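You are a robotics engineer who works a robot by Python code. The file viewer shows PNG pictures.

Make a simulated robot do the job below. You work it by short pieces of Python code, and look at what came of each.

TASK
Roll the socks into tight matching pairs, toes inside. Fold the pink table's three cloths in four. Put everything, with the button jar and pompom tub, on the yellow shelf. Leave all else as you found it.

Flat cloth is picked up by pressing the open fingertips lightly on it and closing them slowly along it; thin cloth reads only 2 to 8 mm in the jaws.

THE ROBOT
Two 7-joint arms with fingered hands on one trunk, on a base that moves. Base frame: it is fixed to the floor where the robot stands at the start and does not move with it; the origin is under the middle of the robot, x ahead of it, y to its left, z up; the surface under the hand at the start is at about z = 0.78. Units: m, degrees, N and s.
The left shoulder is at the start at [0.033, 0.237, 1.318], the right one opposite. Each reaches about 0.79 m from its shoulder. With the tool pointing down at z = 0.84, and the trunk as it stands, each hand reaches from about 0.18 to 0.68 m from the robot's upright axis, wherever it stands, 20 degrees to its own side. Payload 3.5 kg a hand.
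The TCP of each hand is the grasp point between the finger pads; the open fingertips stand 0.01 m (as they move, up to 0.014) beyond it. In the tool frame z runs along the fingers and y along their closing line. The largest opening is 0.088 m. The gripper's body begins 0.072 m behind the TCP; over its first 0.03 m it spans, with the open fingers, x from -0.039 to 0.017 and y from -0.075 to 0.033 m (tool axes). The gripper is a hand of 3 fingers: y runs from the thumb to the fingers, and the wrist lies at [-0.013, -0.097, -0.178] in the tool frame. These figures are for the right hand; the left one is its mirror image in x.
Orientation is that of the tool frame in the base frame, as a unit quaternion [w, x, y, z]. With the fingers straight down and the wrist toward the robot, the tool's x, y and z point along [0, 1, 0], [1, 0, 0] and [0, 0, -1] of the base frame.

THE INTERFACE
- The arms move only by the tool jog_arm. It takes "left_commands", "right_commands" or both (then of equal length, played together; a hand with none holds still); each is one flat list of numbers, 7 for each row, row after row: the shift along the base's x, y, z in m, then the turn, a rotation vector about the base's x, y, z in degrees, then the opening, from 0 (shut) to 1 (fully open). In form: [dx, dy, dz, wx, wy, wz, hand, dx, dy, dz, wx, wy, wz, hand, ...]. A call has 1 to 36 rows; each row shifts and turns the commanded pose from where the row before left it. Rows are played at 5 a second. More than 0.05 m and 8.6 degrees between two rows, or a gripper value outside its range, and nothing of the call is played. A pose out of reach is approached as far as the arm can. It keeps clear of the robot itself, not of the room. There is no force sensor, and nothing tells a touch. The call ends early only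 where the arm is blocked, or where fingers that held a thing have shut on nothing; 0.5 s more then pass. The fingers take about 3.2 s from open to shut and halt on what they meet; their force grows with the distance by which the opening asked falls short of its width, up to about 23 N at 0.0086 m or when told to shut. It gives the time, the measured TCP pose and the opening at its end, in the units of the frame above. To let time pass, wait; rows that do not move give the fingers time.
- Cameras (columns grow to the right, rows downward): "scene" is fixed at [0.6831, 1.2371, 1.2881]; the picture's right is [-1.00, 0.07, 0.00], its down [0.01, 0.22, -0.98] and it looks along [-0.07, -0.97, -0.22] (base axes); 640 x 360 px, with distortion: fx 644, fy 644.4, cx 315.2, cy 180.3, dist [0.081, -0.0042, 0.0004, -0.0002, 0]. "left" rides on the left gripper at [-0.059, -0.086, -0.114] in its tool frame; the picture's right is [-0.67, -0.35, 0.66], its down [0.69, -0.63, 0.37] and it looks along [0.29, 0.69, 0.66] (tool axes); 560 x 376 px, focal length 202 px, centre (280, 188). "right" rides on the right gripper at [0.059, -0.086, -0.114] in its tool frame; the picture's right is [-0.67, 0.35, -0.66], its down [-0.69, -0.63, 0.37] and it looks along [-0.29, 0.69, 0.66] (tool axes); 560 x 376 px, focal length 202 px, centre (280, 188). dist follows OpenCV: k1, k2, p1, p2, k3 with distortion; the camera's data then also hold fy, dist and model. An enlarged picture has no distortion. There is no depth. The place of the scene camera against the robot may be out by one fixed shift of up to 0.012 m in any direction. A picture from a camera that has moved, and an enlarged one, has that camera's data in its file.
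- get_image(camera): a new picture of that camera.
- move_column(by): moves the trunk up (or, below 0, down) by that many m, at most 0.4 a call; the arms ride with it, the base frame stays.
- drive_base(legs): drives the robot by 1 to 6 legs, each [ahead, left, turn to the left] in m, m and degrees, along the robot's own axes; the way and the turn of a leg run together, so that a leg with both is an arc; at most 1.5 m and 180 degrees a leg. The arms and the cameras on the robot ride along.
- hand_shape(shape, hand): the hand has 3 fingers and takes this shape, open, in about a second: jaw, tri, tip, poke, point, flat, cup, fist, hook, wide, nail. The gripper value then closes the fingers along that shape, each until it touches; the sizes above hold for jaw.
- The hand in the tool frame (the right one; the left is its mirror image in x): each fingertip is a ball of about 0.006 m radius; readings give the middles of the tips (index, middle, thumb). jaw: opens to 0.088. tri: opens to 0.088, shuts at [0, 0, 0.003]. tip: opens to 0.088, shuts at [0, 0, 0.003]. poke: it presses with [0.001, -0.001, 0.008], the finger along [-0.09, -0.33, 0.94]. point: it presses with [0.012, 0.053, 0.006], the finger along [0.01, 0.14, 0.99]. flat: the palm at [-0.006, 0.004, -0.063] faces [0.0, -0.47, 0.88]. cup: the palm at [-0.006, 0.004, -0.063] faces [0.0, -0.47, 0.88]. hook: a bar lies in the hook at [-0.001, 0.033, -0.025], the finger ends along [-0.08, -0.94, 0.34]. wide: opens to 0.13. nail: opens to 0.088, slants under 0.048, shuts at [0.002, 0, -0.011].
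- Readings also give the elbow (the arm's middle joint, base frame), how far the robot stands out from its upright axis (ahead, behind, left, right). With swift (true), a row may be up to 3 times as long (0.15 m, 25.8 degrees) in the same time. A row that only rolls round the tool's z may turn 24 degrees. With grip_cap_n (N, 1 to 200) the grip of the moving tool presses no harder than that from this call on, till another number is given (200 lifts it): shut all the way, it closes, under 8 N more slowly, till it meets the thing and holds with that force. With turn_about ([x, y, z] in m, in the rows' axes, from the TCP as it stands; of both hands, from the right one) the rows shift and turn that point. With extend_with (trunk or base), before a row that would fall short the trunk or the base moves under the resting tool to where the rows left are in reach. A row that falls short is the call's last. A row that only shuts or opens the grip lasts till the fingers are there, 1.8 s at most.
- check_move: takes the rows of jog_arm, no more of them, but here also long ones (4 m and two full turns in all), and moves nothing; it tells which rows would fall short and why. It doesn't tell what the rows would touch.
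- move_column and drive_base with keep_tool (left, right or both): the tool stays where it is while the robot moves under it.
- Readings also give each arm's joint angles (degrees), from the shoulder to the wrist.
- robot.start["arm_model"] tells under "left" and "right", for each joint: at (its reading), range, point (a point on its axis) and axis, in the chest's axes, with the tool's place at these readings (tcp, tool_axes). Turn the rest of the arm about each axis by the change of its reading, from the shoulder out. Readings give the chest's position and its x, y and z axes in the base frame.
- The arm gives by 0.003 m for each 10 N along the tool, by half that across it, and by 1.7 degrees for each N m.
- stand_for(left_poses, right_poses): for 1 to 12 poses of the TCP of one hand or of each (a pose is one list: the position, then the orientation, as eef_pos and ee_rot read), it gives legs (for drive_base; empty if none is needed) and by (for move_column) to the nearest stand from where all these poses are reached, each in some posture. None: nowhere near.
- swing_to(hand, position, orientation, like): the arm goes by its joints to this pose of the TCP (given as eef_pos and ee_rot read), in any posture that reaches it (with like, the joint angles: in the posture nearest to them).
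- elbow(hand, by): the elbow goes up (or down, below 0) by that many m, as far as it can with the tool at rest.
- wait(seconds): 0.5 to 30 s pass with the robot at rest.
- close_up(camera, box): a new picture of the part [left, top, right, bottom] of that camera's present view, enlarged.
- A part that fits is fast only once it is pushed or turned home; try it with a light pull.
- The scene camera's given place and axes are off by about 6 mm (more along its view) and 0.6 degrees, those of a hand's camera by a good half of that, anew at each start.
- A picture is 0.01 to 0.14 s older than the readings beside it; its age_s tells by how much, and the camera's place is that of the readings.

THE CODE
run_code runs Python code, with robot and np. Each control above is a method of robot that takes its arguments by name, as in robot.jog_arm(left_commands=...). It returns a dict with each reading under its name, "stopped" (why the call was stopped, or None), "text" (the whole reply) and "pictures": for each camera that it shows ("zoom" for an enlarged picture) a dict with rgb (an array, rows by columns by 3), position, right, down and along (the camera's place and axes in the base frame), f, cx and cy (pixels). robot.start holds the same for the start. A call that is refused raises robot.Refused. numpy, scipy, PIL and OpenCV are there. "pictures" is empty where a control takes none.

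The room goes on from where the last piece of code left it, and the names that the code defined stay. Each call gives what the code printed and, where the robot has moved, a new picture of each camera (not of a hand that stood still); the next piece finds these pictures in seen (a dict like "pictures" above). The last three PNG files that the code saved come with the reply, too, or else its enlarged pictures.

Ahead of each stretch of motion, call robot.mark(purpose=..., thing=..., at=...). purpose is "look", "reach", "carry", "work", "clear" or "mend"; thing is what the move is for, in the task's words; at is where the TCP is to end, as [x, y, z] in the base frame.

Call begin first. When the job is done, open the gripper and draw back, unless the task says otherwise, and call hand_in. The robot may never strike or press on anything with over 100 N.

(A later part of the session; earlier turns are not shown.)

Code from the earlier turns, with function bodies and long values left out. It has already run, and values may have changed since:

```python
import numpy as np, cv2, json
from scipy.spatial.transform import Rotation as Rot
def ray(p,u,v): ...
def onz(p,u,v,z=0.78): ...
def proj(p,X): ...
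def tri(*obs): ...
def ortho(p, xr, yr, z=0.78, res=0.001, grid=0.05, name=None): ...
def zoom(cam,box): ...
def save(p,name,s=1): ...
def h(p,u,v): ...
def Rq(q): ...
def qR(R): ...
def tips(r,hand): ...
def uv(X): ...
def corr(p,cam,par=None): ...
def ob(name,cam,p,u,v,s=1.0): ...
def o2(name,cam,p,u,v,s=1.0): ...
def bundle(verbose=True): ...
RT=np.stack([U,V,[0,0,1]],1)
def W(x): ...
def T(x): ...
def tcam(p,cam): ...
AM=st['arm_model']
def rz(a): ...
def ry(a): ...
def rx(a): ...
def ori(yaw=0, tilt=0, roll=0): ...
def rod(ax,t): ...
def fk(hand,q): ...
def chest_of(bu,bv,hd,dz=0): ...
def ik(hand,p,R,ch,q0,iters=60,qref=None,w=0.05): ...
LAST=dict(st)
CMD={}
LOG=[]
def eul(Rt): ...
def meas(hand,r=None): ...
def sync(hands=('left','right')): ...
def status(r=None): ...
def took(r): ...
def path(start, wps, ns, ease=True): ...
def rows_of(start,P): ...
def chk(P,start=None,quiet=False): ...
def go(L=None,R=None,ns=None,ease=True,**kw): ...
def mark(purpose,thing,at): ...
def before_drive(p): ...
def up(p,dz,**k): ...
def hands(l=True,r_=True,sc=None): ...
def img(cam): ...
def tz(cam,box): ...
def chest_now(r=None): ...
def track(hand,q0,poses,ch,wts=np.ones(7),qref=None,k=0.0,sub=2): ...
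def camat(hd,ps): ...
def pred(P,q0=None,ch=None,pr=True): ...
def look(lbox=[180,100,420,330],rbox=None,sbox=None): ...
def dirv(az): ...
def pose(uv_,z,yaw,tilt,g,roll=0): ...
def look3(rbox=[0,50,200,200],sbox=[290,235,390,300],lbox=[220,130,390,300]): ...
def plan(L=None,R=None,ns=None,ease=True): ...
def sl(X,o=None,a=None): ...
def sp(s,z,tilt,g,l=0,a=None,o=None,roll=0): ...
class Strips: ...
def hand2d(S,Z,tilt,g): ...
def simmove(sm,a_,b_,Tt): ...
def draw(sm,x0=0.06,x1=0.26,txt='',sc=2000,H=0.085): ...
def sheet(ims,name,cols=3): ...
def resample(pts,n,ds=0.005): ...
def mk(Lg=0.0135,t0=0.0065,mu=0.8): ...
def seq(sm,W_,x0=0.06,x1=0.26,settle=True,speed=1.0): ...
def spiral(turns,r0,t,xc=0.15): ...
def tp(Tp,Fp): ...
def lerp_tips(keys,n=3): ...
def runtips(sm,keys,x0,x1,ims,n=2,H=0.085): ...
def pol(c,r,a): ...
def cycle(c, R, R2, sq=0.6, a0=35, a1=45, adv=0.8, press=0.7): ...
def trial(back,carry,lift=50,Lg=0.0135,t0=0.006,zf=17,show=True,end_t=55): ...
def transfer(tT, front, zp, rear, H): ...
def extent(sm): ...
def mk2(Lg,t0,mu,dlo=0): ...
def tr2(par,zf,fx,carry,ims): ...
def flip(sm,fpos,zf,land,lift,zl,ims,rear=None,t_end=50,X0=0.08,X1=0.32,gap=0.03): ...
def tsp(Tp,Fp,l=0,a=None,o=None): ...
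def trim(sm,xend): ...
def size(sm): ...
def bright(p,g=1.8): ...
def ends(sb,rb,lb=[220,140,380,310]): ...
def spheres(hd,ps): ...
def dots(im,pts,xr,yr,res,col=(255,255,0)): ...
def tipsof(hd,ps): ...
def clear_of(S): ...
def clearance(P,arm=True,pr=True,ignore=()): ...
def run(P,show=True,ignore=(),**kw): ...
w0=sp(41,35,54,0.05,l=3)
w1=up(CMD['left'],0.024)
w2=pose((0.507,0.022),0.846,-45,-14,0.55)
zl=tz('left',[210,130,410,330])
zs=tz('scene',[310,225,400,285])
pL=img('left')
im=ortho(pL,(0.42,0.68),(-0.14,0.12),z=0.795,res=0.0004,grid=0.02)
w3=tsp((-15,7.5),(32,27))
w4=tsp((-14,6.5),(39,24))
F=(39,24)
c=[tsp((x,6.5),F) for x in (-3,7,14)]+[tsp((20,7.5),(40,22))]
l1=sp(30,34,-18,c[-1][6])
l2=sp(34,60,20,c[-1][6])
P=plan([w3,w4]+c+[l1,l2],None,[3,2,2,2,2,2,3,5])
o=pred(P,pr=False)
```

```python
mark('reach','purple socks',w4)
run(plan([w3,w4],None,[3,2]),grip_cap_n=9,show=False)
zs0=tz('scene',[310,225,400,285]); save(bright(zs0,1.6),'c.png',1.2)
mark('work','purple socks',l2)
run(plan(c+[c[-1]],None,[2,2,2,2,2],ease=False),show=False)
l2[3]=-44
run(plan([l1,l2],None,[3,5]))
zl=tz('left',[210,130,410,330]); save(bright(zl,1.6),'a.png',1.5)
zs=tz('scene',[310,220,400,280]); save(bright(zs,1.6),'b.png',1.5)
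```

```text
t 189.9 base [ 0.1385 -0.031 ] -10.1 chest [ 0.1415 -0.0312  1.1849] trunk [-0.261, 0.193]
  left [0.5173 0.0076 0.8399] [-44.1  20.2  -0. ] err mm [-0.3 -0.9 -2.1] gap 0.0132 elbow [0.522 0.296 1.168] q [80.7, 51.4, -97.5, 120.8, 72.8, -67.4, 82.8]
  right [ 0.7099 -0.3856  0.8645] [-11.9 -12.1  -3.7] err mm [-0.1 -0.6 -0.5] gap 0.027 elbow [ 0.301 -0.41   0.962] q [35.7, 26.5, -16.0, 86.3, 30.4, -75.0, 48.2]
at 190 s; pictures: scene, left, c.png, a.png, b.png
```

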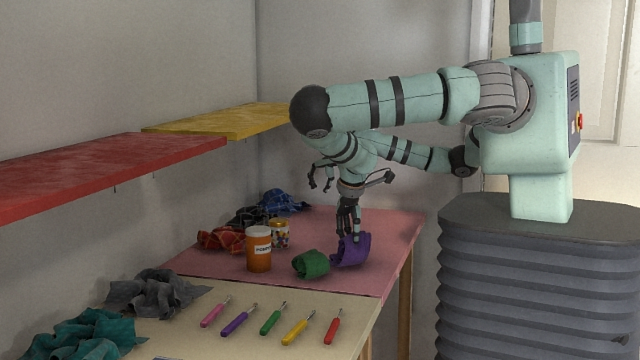

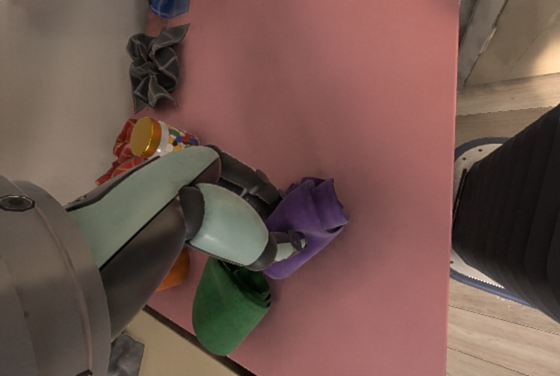

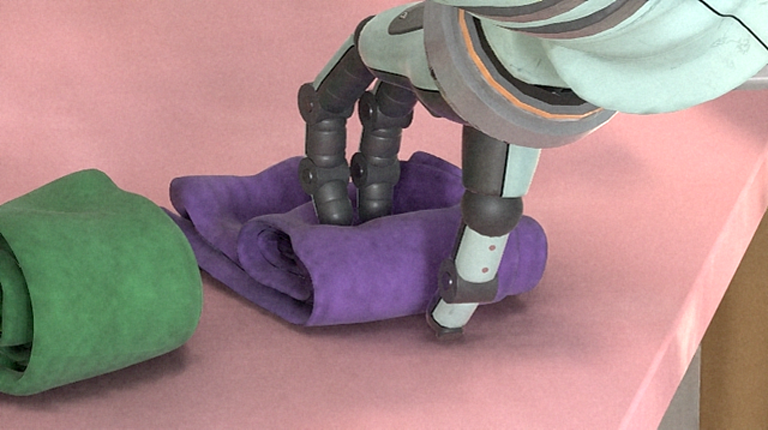

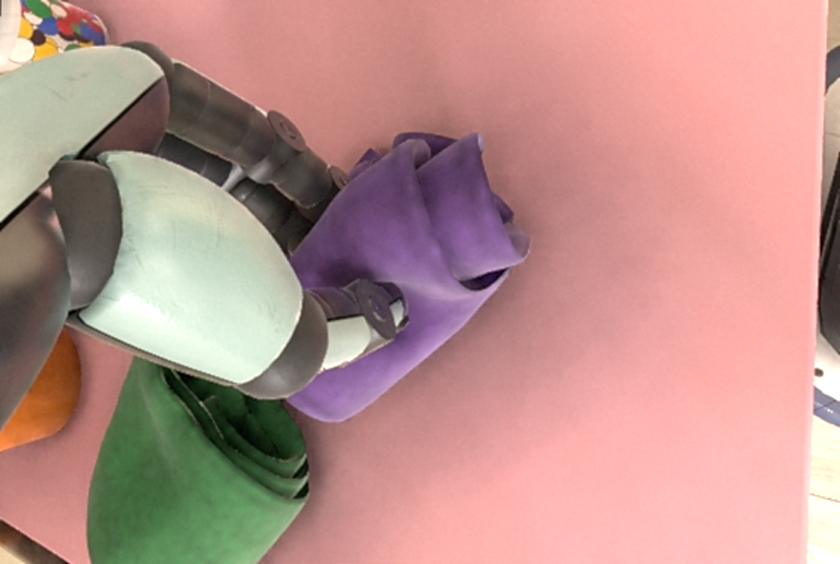

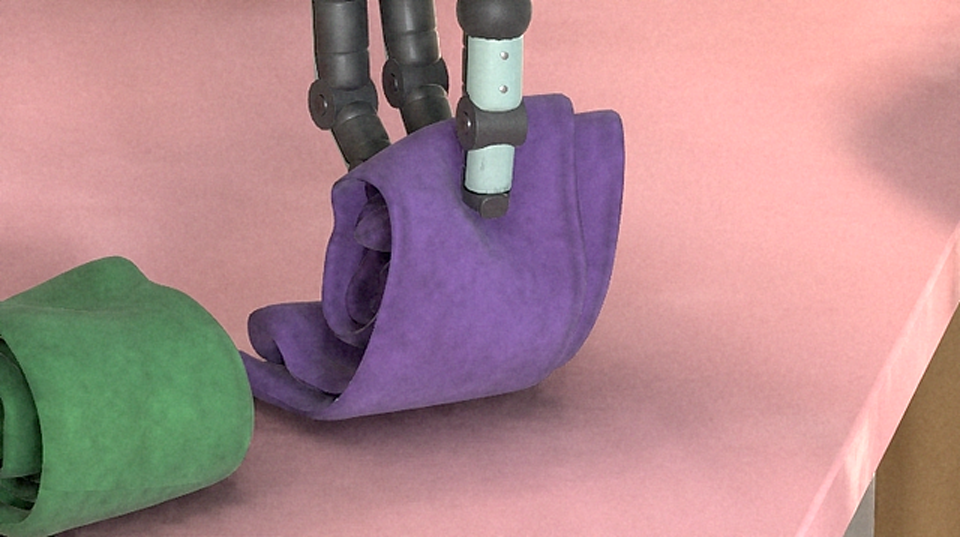

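```python
g4=CMD['left'][6]
w1=pose((0.485,0.05),0.842,-46,34,g4)
w2=pose((0.462,0.088),0.843,-47,52,g4)
w3=pose((0.478,0.072),0.826,-43,60,g4)
P=plan([w1,w2,w3],None,[4,4,4])
clearance(P)
mark('work','purple socks',w3)
run(P)
zl=tz('left',[200,110,410,330]); save(bright(zl,1.6),'a.png',1.5)
zs=tz('scene',[320,230,410,290]); save(bright(zs,1.6),'b.png',1.5)
pL=img('left'); 
im=ortho(pL,(0.40,0.66),(-0.08,0.18),z=0.79,res=0.0004,grid=0.02); save(bright(im,1.6),'c.png',1.2)
```

```text
left clear {} elbow end [0.54 0.24 1.17] q [  86.   41. -107.  100.  122.  -84.   64.] ikerr 0.0
t 193.4 base [ 0.1385 -0.031 ] -10.1 chest [ 0.1416 -0.0313  1.1849] trunk [-0.261, 0.193]
  left [0.4774 0.0707 0.8243] [-43.1  60.   -0. ] err mm [-0.6 -1.3 -1.7] gap 0.0105 elbow [0.536 0.239 1.17 ] q [86.1, 40.9, -107.3, 100.9, 121.7, -84.2, 64.2]
  right [ 0.7098 -0.3856  0.8645] [-11.9 -12.1  -3.7] err mm [-0.2 -0.6 -0.5] gap 0.027 elbow [ 0.301 -0.41   0.962] q [35.7, 26.6, -16.0, 86.4, 30.4, -75.0, 48.2]
at 194 s; pictures: scene, left, a.png, b.png, c.png
```

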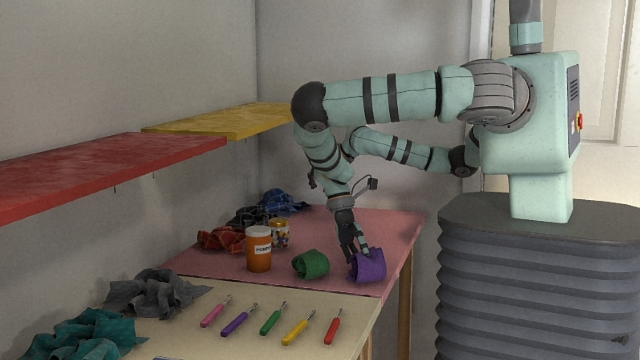

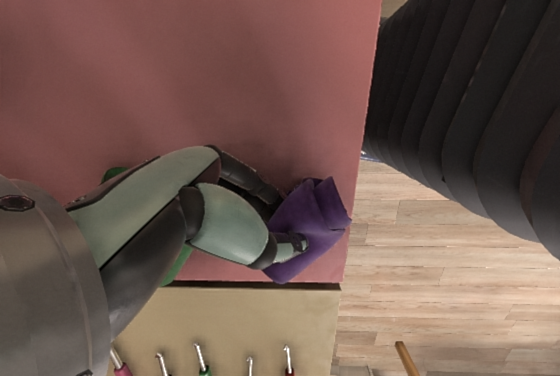

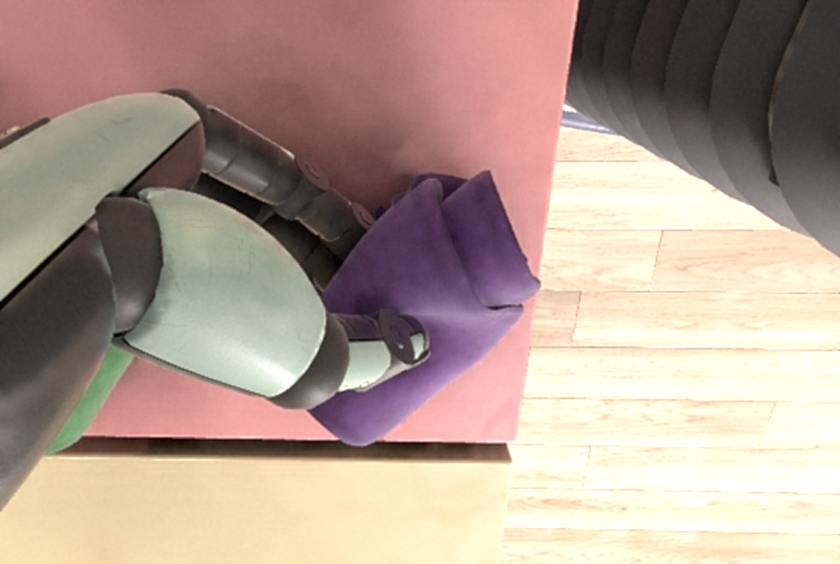

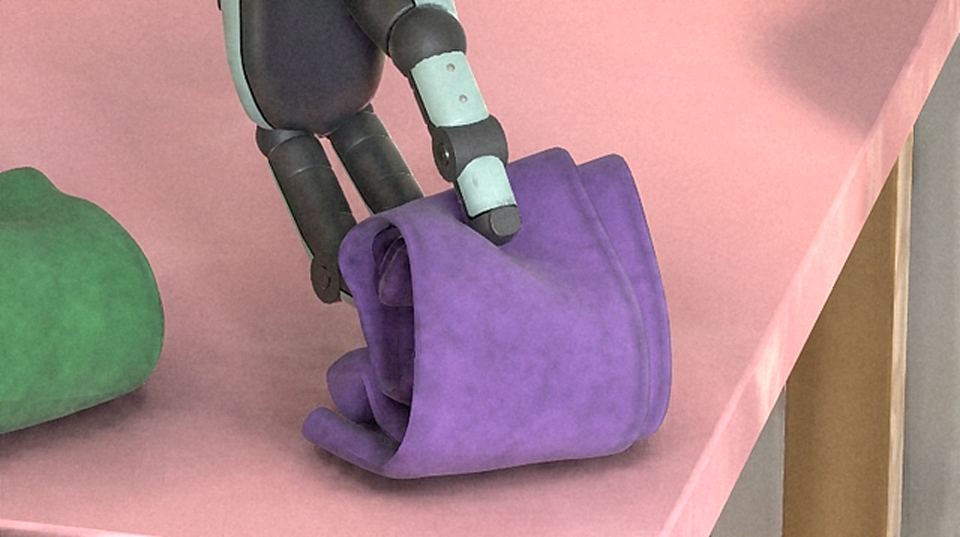

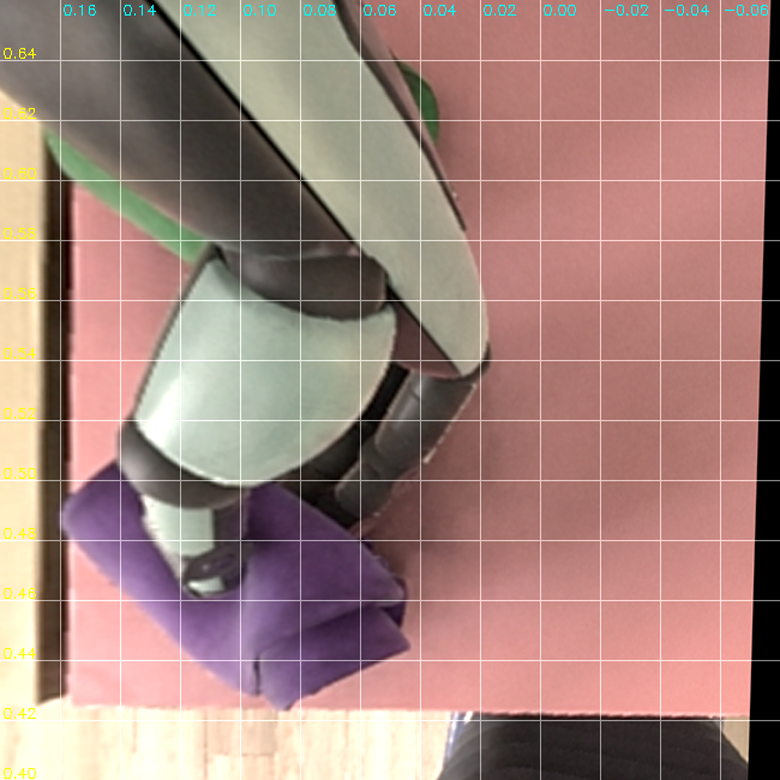

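```python
o0=np.array([0.478,0.072]); az=-43
w0=sp(11,41,60,g4,l=0); w0[3]=-41
w1=tsp((12,46),(33,23)); w1[3]=-41
w2=tsp((22,40),(58,21)); w2[3]=-41
w3=tsp((25,37),(72,30)); w3[3]=-41
print(np.round([w0,w1,w2,w3],3))
P=plan([w0,w1,w2,w3],None,[2,4,4,2])
clearance(P)
mark('work','purple socks',w3)
run(P)
zl=tz('left',[210,130,420,360]); save(bright(zl,1.6),'a.png',1.5)
zs=tz('scene',[320,230,410,290]); save(bright(zs,1.6),'b.png',1.5)
```

```text
[[  0.486   0.064   0.823 -41.     60.      0.      0.144]
 [  0.496   0.055   0.818 -41.     47.603   0.      0.218]
 [  0.508   0.044   0.815 -41.     27.824   0.      0.326]
 [  0.514   0.039   0.818 -41.      8.471   0.      0.404]]
left clear {} elbow end [0.5  0.35 1.14] q [ 71.  59. -99. 128.  46. -64.  94.] ikerr 0.0
t 197.3 base [ 0.1385 -0.031 ] -10.1 chest [ 0.1413 -0.0307  1.1843] trunk [-0.261, 0.193]
  left [0.5137 0.038  0.8163] [-41.1   8.7  -0. ] err mm [-0.  -0.7 -1.7] gap 0.0327 elbow [0.494 0.346 1.142] q [70.9, 59.1, -98.8, 128.0, 45.7, -63.7, 93.6]
  right [ 0.7098 -0.3853  0.8648] [-11.9 -12.1  -3.7] err mm [-0.2 -0.3 -0.2] gap 0.027 elbow [ 0.301 -0.41   0.961] q [35.8, 26.6, -15.9, 86.4, 30.5, -75.1, 48.2]
at 197 s; pictures: scene, left, a.png, b.png
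```

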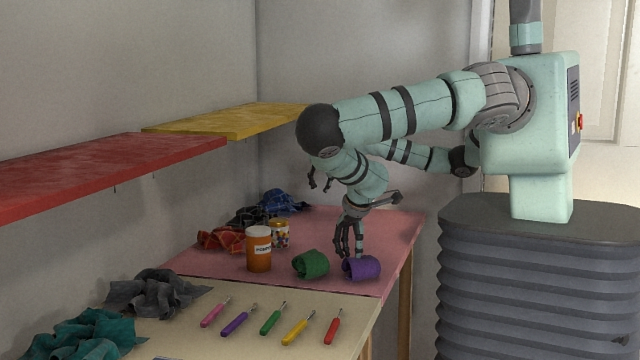

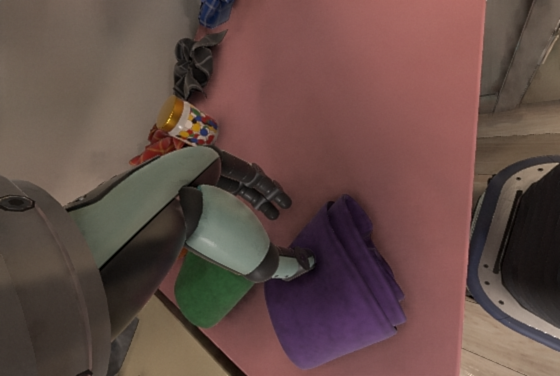

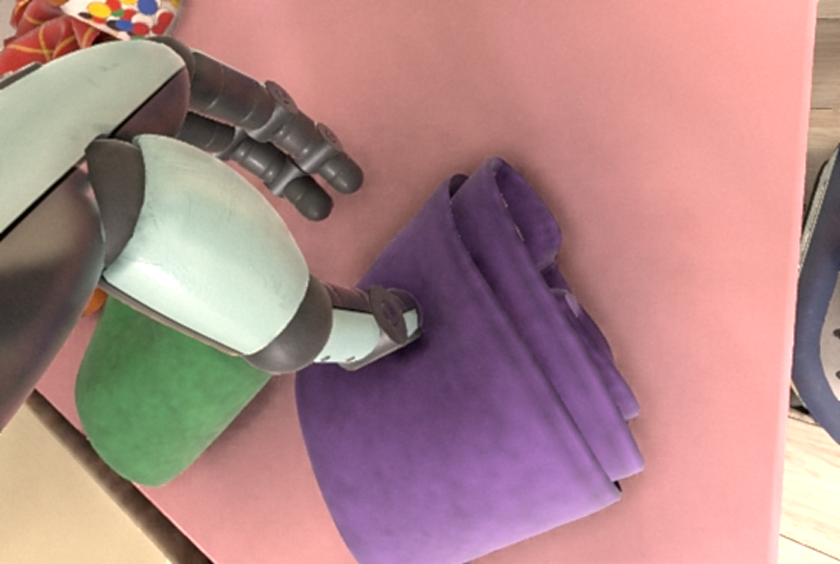

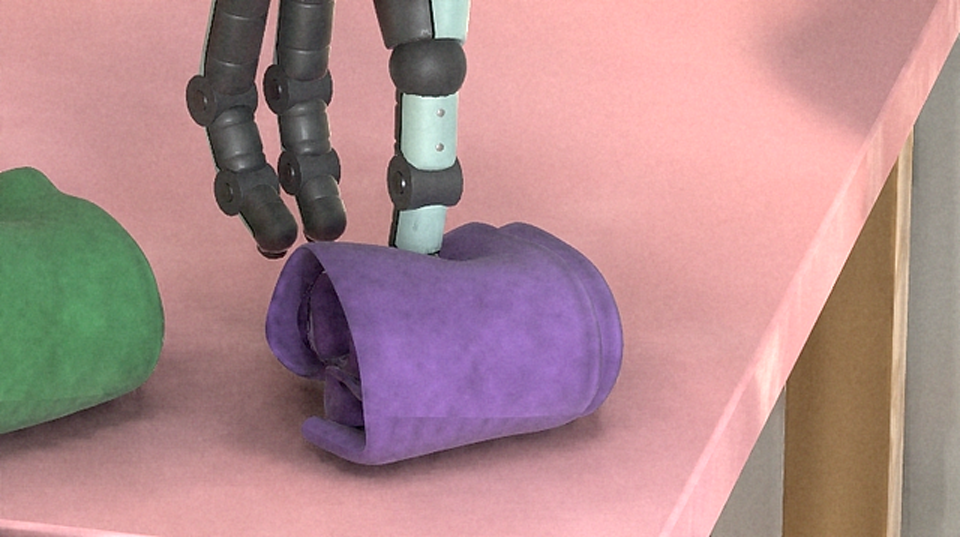

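```python
w1=up(CMD['left'],0.03)
w2=pose((0.56,-0.03),0.90,-30,0,0.45)
P=plan([w1,w2],None,[2,4])
clearance(P)
mark('clear','purple socks',w2)
run(P)
pL=img('left'); save(bright(pL,1.4),'a.png',2)
zs=tz('scene',[285,230,400,295]); save(bright(zs,1.6),'b.png',2)
```

```text
left clear {} elbow end [0.52 0.3  1.17] q [ 81.  52. -91. 127.  57. -79. 111.] ikerr 0.0
t 199.1 base [ 0.1385 -0.031 ] -10.1 chest [ 0.1409 -0.0309  1.1859] trunk [-0.261, 0.193]
  left [ 0.5598 -0.0304  0.8981] [-29.9   0.1   0.1] err mm [-0.2 -0.4 -1.9] gap 0.0373 elbow [0.521 0.297 1.172] q [80.6, 51.8, -91.5, 127.2, 56.2, -79.5, 111.4]
  right [ 0.7095 -0.3854  0.8646] [-11.9 -12.1  -3.7] err mm [-0.5 -0.4 -0.4] gap 0.027 elbow [ 0.301 -0.41   0.963] q [35.7, 26.5, -16.1, 86.1, 30.3, -74.7, 48.1]
at 199 s; pictures: scene, left, a.png, b.png
```

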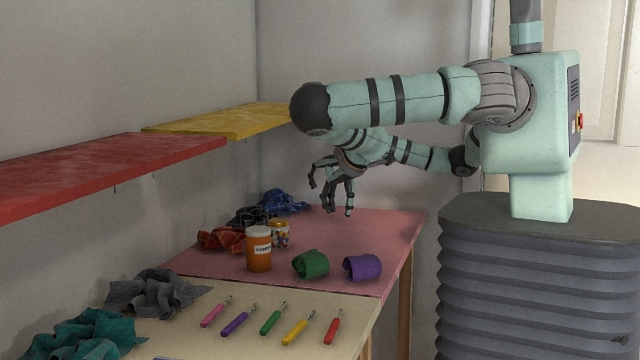

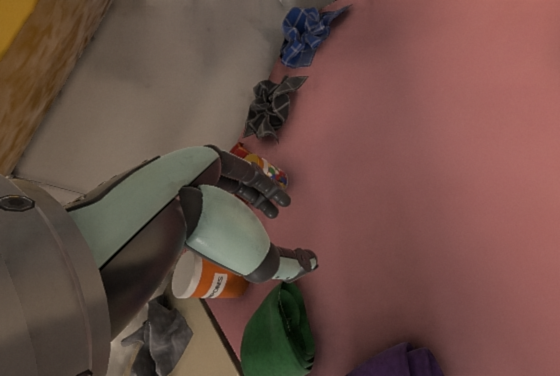

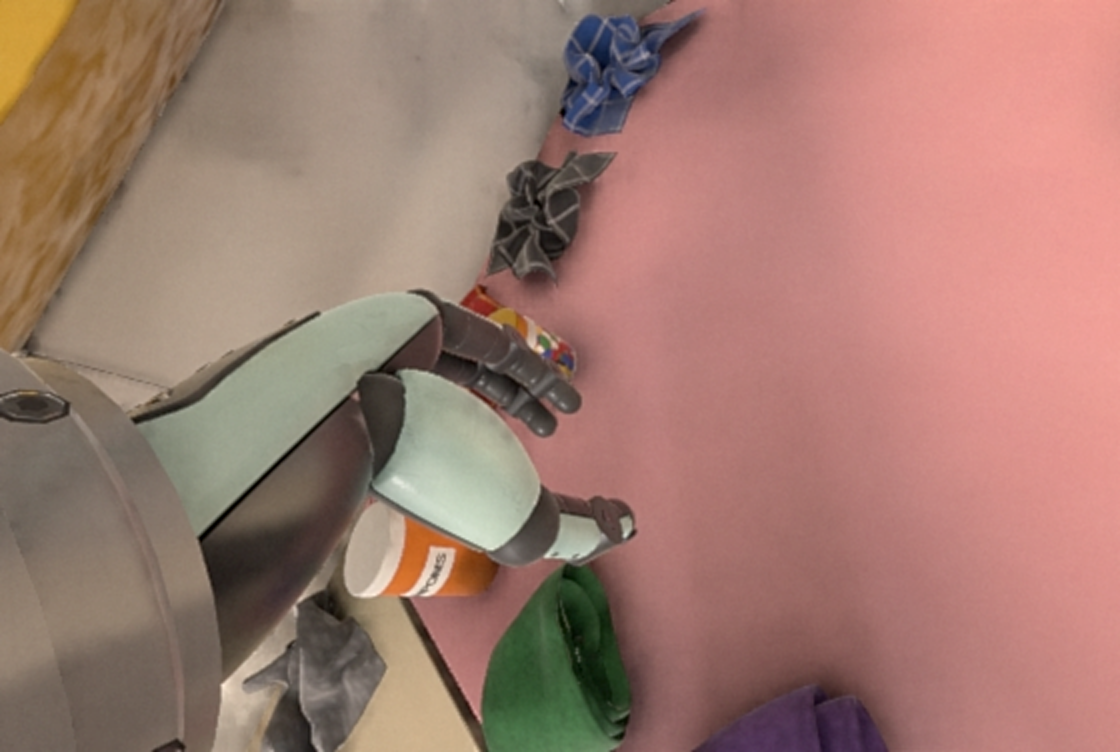

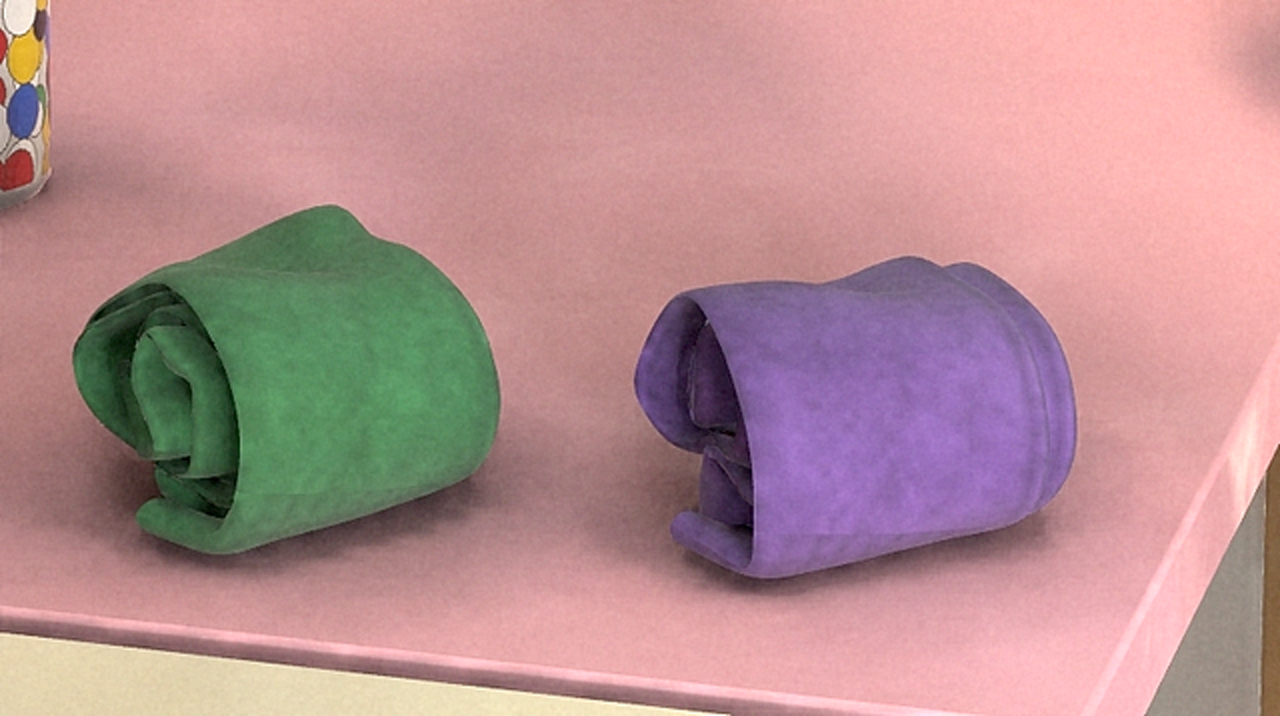

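```python
zb=tz('right',[185,115,315,250]); save(bright(zb,2.0),'a.png',2)
zk=tz('right',[0,0,230,170]); save(bright(zk,2.4),'b.png',2)
zl=tz('left',[225,0,365,150]); save(bright(zl,2.2),'c.png',2)
```

```text
at 199 s; pictures: a.png, b.png, c.png
```

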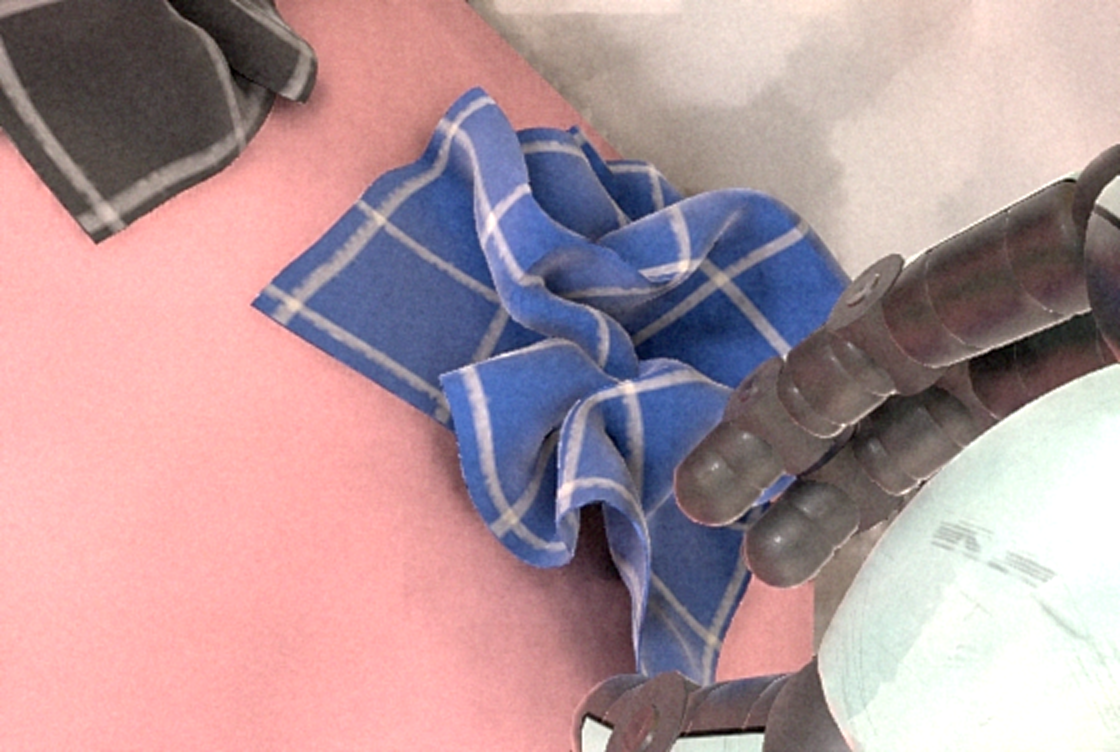

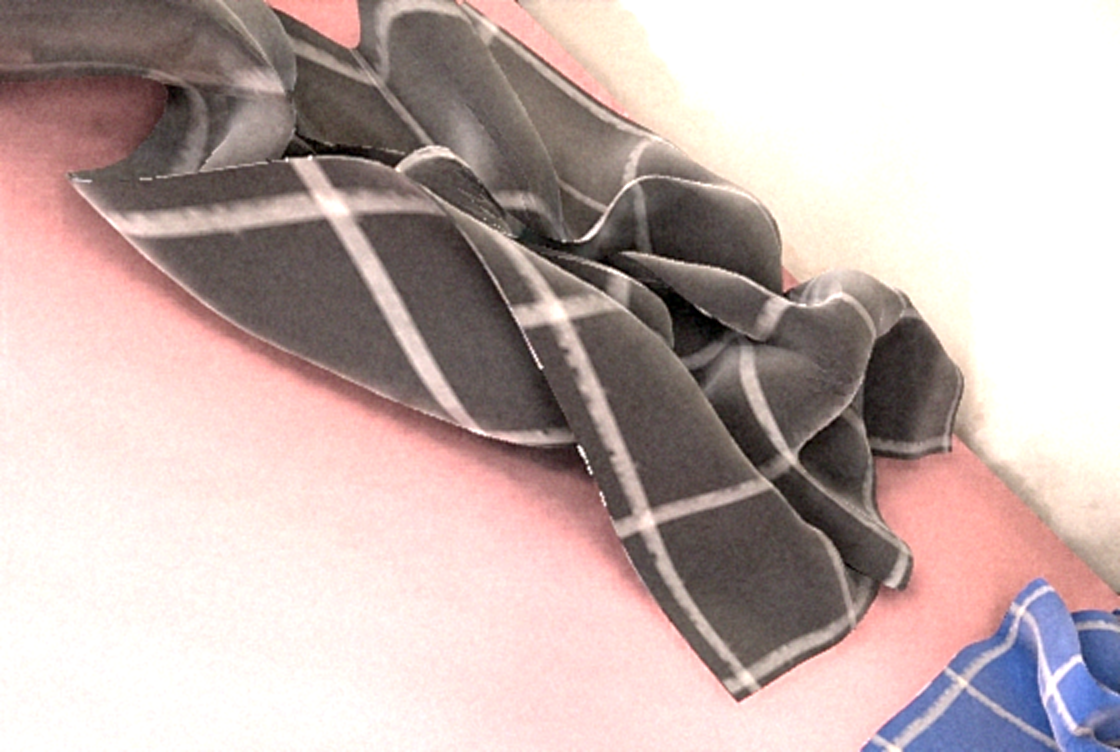

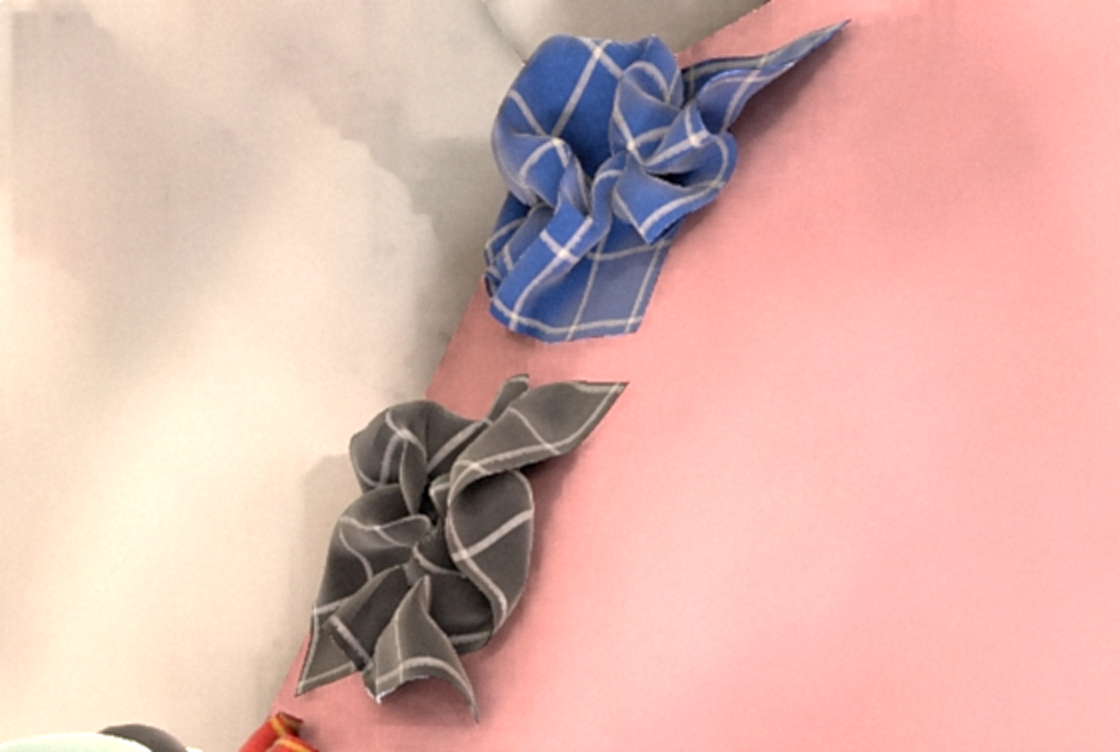

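```python
def wpose(ps):
    q=Rot.from_matrix(RT@ori(*ps[3:6])).as_quat()
    return [float(x) for x in W(np.array(ps[:3]))]+[float(q[3]),float(q[0]),float(q[1]),float(q[2])]
print(wpose(meas('left')),LAST['left_eef_pos'],LAST['left_ee_rot'])
pA=pose((0.80,-0.348),0.79,-42,-6,0.4); pB=pose((0.76,-0.455),0.792,-5,-10,0.4)
for a,b in [(pA,pB),(pA,None),(None,pB),(pose((0.79,-0.17),0.79,-35,-6,0.4),pose((0.79,-0.295),0.79,10,-6,0.4))]:
    kw={}
    if a is not None: kw['left_poses']=[wpose(a)]
    if b is not None: kw['right_poses']=[wpose(b)]
    try: print(robot.stand_for(**kw)['text'])
    except Exception as e: print(e)
rw=rows_of(CMD['left'],[np.array(pA)])
print(robot.check_move(left_commands=[float(x) for x in rw.ravel()])['text'])
rw=rows_of(CMD['right'],[np.array(pose((0.88,-0.40),0.79,-10,-6,0.4))])
print(robot.check_move(right_commands=[float(x) for x in rw.ravel()])['text'])
for r in LOG:
    if 'chest position' in r and 'trunk travel left (down, up)' in r: pass
S_=sorted({(tuple(r['trunk travel left (down, up)']),round(r['chest position'][2],2),round(r['chest axes'][0][2],2)) for r in LOG if 'chest position' in r}); print(S_)
```

```text
[0.5145, -0.22269999999999998, 0.8981, -0.00100039923896038, 0.9403752846227891, 0.3401357412465407, 0.00100039923896038] [0.5145, -0.2227, 0.8981] [-0.001, 0.94, 0.34, 0.001]
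legs: [[0.075, -0.15, 0.0]]
by: -0.2
legs: [[0.075, -0.15, 0.0]]
by: -0.2
legs: []
by: -0.2
legs: []
by: -0.2
left hand would fall short: row 1 (row 1: the arm is stretched; short by 0.12 m and 4.0 degrees; the last pose is in reach with the trunk moved by -0.25 m; with extend_with the robot looks for a place from which the rows are in reach)
left fingertips at the last pose, as now bent (base frame): [[0.636, -0.629, 0.787], [0.649, -0.623, 0.787], [0.617, -0.581, 0.783]]
right hand would fall short: row 1 (row 1: the arm is stretched; short by 0.069 m and 3.0 degrees; the last pose is in reach with the trunk moved by -0.2 m; with extend_with the robot looks for a place from which the rows are in reach)
right fingertips at the last pose, as now bent (base frame): [[0.706, -0.685, 0.789], [0.698, -0.698, 0.789], [0.67, -0.67, 0.786]]
[((-0.381, 0.073), 1.31, -0.02), ((-0.261, 0.193), 1.18, -0.1), ((-0.261, 0.193), 1.19, -0.1)]
at 199 s; pictures: scene
```

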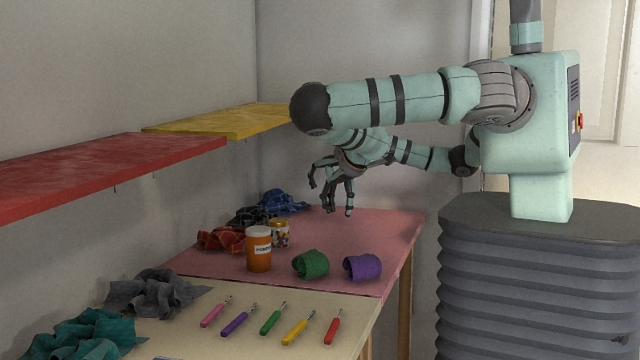

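```python
import re
def probe(hd,ps):
    rw=rows_of(CMD[hd],[np.array(ps)])
    t=robot.check_move(**{hd+'_commands':[float(x) for x in rw.ravel()]})['text'].split('\n')[0]
    if 'every row' in t or 'fall short' not in t: return 0
    m=re.search(r'trunk moved by (-?[\d.]+)',t)
    if m: return float(m.group(1))
    return 'post' if 'posture' in t else None
for z in (0.79,0.90):
    out=[]
    for u in np.arange(0.76,1.06,0.015):
        ps=pose((u,0.2-0.178*(u-0.2)),z,-10,0,0.4)
        out.append((round(u,3),probe('left',ps)))
    print(z,out)
cp,C=chest_now(); print('shoulders',cp+C@np.array(AM['left']['point'][1]),cp+C@np.array(AM['right']['point'][1]))
```

```text
0.79 [(np.float64(0.76), 0), (np.float64(0.775), 0), (np.float64(0.79), 0), (np.float64(0.805), 0), (np.float64(0.82), 0), (np.float64(0.835), 0), (np.float64(0.85), 0), (np.float64(0.865), 0), (np.float64(0.88), -0.1), (np.float64(0.895), -0.1), (np.float64(0.91), -0.15), (np.float64(0.925), -0.15), (np.float64(0.94), -0.2), (np.float64(0.955), -0.2), (np.float64(0.97), -0.25), (np.float64(0.985), -0.25), (np.float64(1.0), -0.2), (np.float64(1.015), -0.25), (np.float64(1.03), -0.25), (np.float64(1.045), -0.15), (np.float64(1.06), -0.15)]
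0.9 [(np.float64(0.76), 0), (np.float64(0.775), 0), (np.float64(0.79), 0), (np.float64(0.805), 0), (np.float64(0.82), 0), (np.float64(0.835), 0), (np.float64(0.85), 0), (np.float64(0.865), 0), (np.float64(0.88), 0), (np.float64(0.895), 0), (np.float64(0.91), -0.1), (np.float64(0.925), -0.15), (np.float64(0.94), -0.2), (np.float64(0.955), -0.1), (np.float64(0.97), -0.15), (np.float64(0.985), -0.2), (np.float64(1.0), -0.25), (np.float64(1.015), -0.15), (np.float64(1.03), -0.15), (np.float64(1.045), 'post'), (np.float64(1.06), -0.15)]
shoulders [0.238  0.1943 1.1914] [ 0.1348 -0.2724  1.1837]
at 199 s; pictures: scene
```

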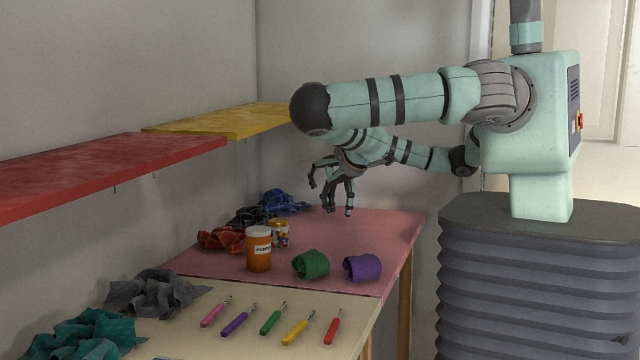

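```python
print('Kr',tri(h(zk,738,700),h(zl,628,382)))
print('front 1',tri(h(zk,618,535),h(zl,562,455)))
print('cross 1',tri(h(zk,645,520),h(zl,550,450)))
print('cross 2',tri(h(zk,555,310),h(zl,470,467)))
print('side 1',tri(h(zk,860,628),h(zl,533,385)))
print('Kl',onz(*h(zl,478,722),0.783))
hl=pose((0.745,-0.135),0.905,-33,-18,0.36); hr=pose((0.76,-0.305),0.905,8,-18,0.36)
P=plan([pose((0.66,-0.09),0.915,-32,-12,0.4),hl],[pose((0.735,-0.345),0.89,-2,-15,0.33),hr],[4,4])
clearance(P); print(chk(P,quiet=True))
```

```text
Kr (array([ 0.7779, -0.3069,  0.783 ]), [0.0003, 0.0003])
front 1 (array([ 0.7904, -0.2701,  0.7892]), [0.0007, 0.0007])
cross 1 (array([ 0.7961, -0.2715,  0.7918]), [0.0008, 0.0008])
cross 2 (array([ 0.7982, -0.2421,  0.8192]), [0.0003, 0.0003])
side 1 (array([ 0.8327, -0.3173,  0.7831]), [0.0056, 0.0056])
Kl [ 0.7737 -0.1523  0.783 ]
left clear {'jar': (0.044, 6)} elbow end [0.54 0.21 1.14] q [ 81.  34. -88.  82.  37. -48.  92.] ikerr 0.0
right clear {'wallR': (0.042, 2)} elbow end [ 0.34 -0.4   0.99] q [ 45.  27. -22.  78.  45. -59.  28.] ikerr 0.0
every row is in reach
at 199 s; pictures: scene
```

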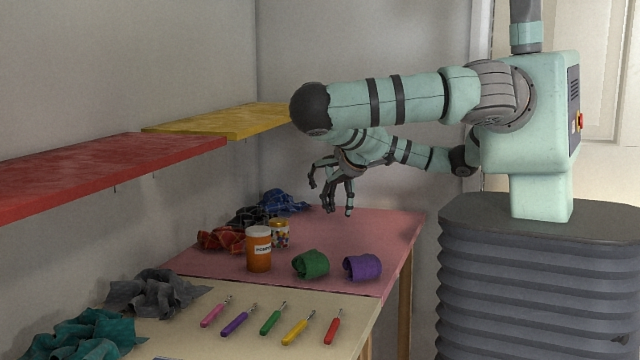

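```python
mark('reach','black cloth',hr)
run(P,show=False)
r=took(robot.move_column(by=-0.05)); sync(); status()
zl=tz('left',[200,110,360,270]); save(bright(zl,2.2),'a.png',2)
zr=tz('right',[190,110,350,270]); save(bright(zr,2.4),'b.png',2)
pR=img('right'); save(bright(pR,2),'c.png',2)
```

```text
t 203.1 base [ 0.1385 -0.031 ] -10.1 chest [ 0.1586 -0.0345  1.1332] trunk [-0.211, 0.243]
  left [ 0.7441 -0.1358  0.8534] [-33.  -17.9  -0. ] err mm [0. 0. 0.] gap 0.0302 elbow [0.5   0.213 0.962] q [57.4, 25.6, -47.7, 88.5, 35.7, -66.4, 61.7]
  right [ 0.7597 -0.304   0.8561] [  7.8 -18.2   0.1] err mm [0. 0. 0.] gap 0.0319 elbow [ 0.344 -0.411  0.926] q [44.5, 27.6, -19.2, 86.0, 44.1, -64.2, 30.8]
at 203 s; pictures: scene, right, left, a.png, b.png, c.png
```

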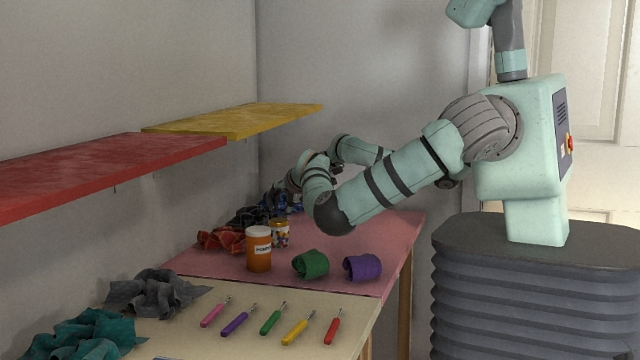

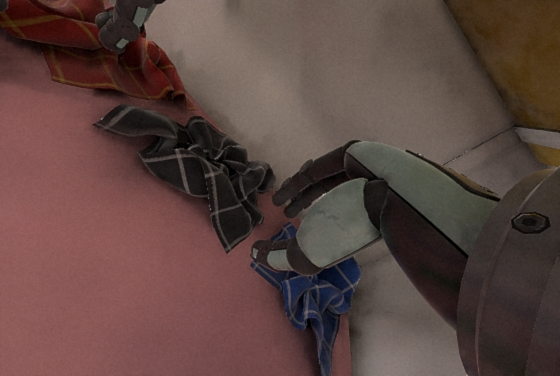

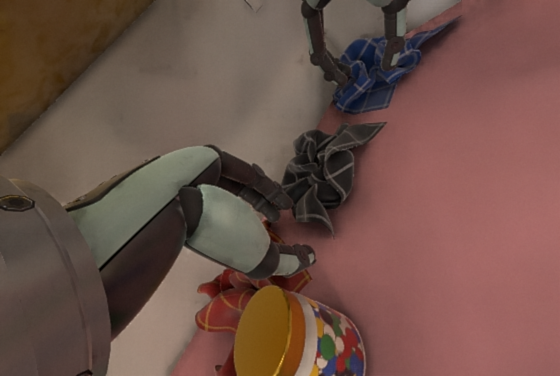

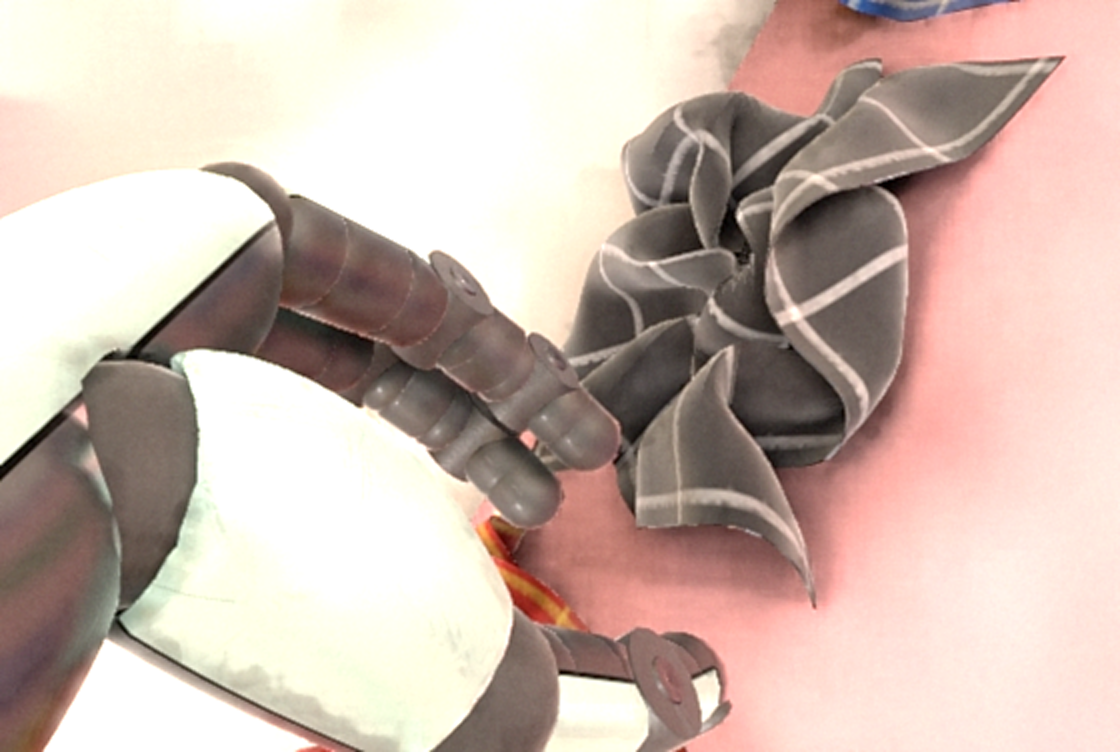

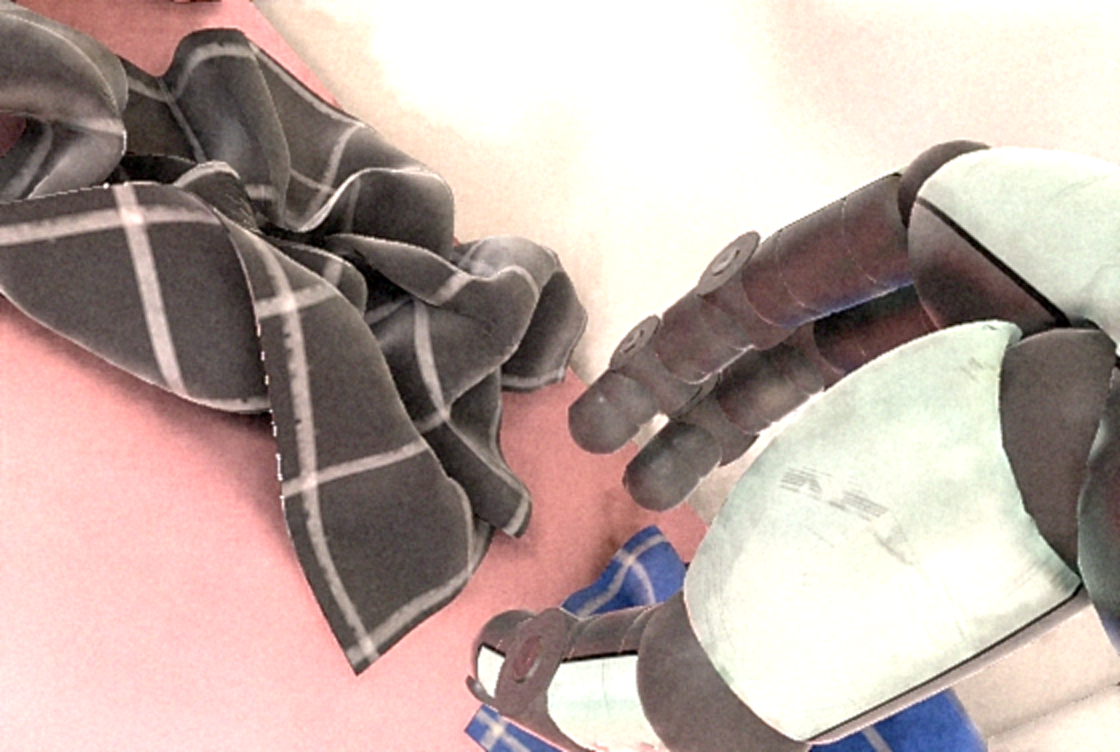

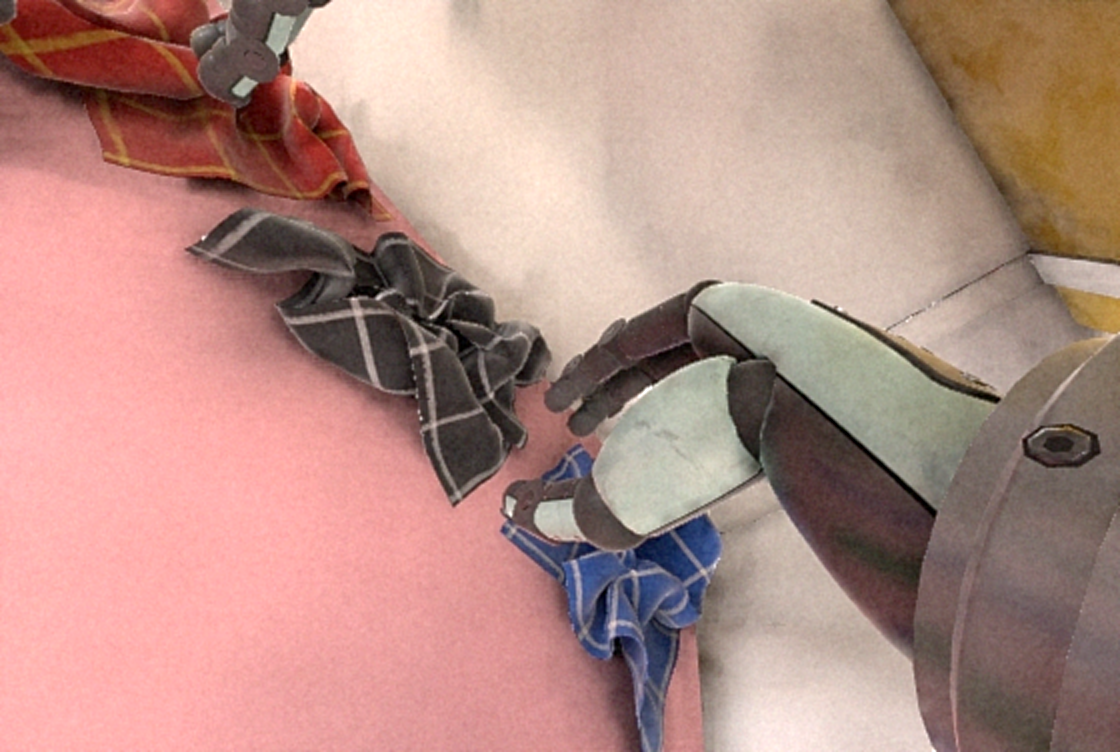

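```python
zl2=tz('left',[285,165,365,245]); save(bright(zl2,2.2),'a.png',2)
zr2=tz('right',[85,95,205,185]); save(bright(zr2,2.4),'b.png',2)
zs2=tz('scene',[215,195,285,240]); save(bright(zs2,2.4),'c.png',1.8)
```

```text
at 203 s; pictures: a.png, b.png, c.png
```

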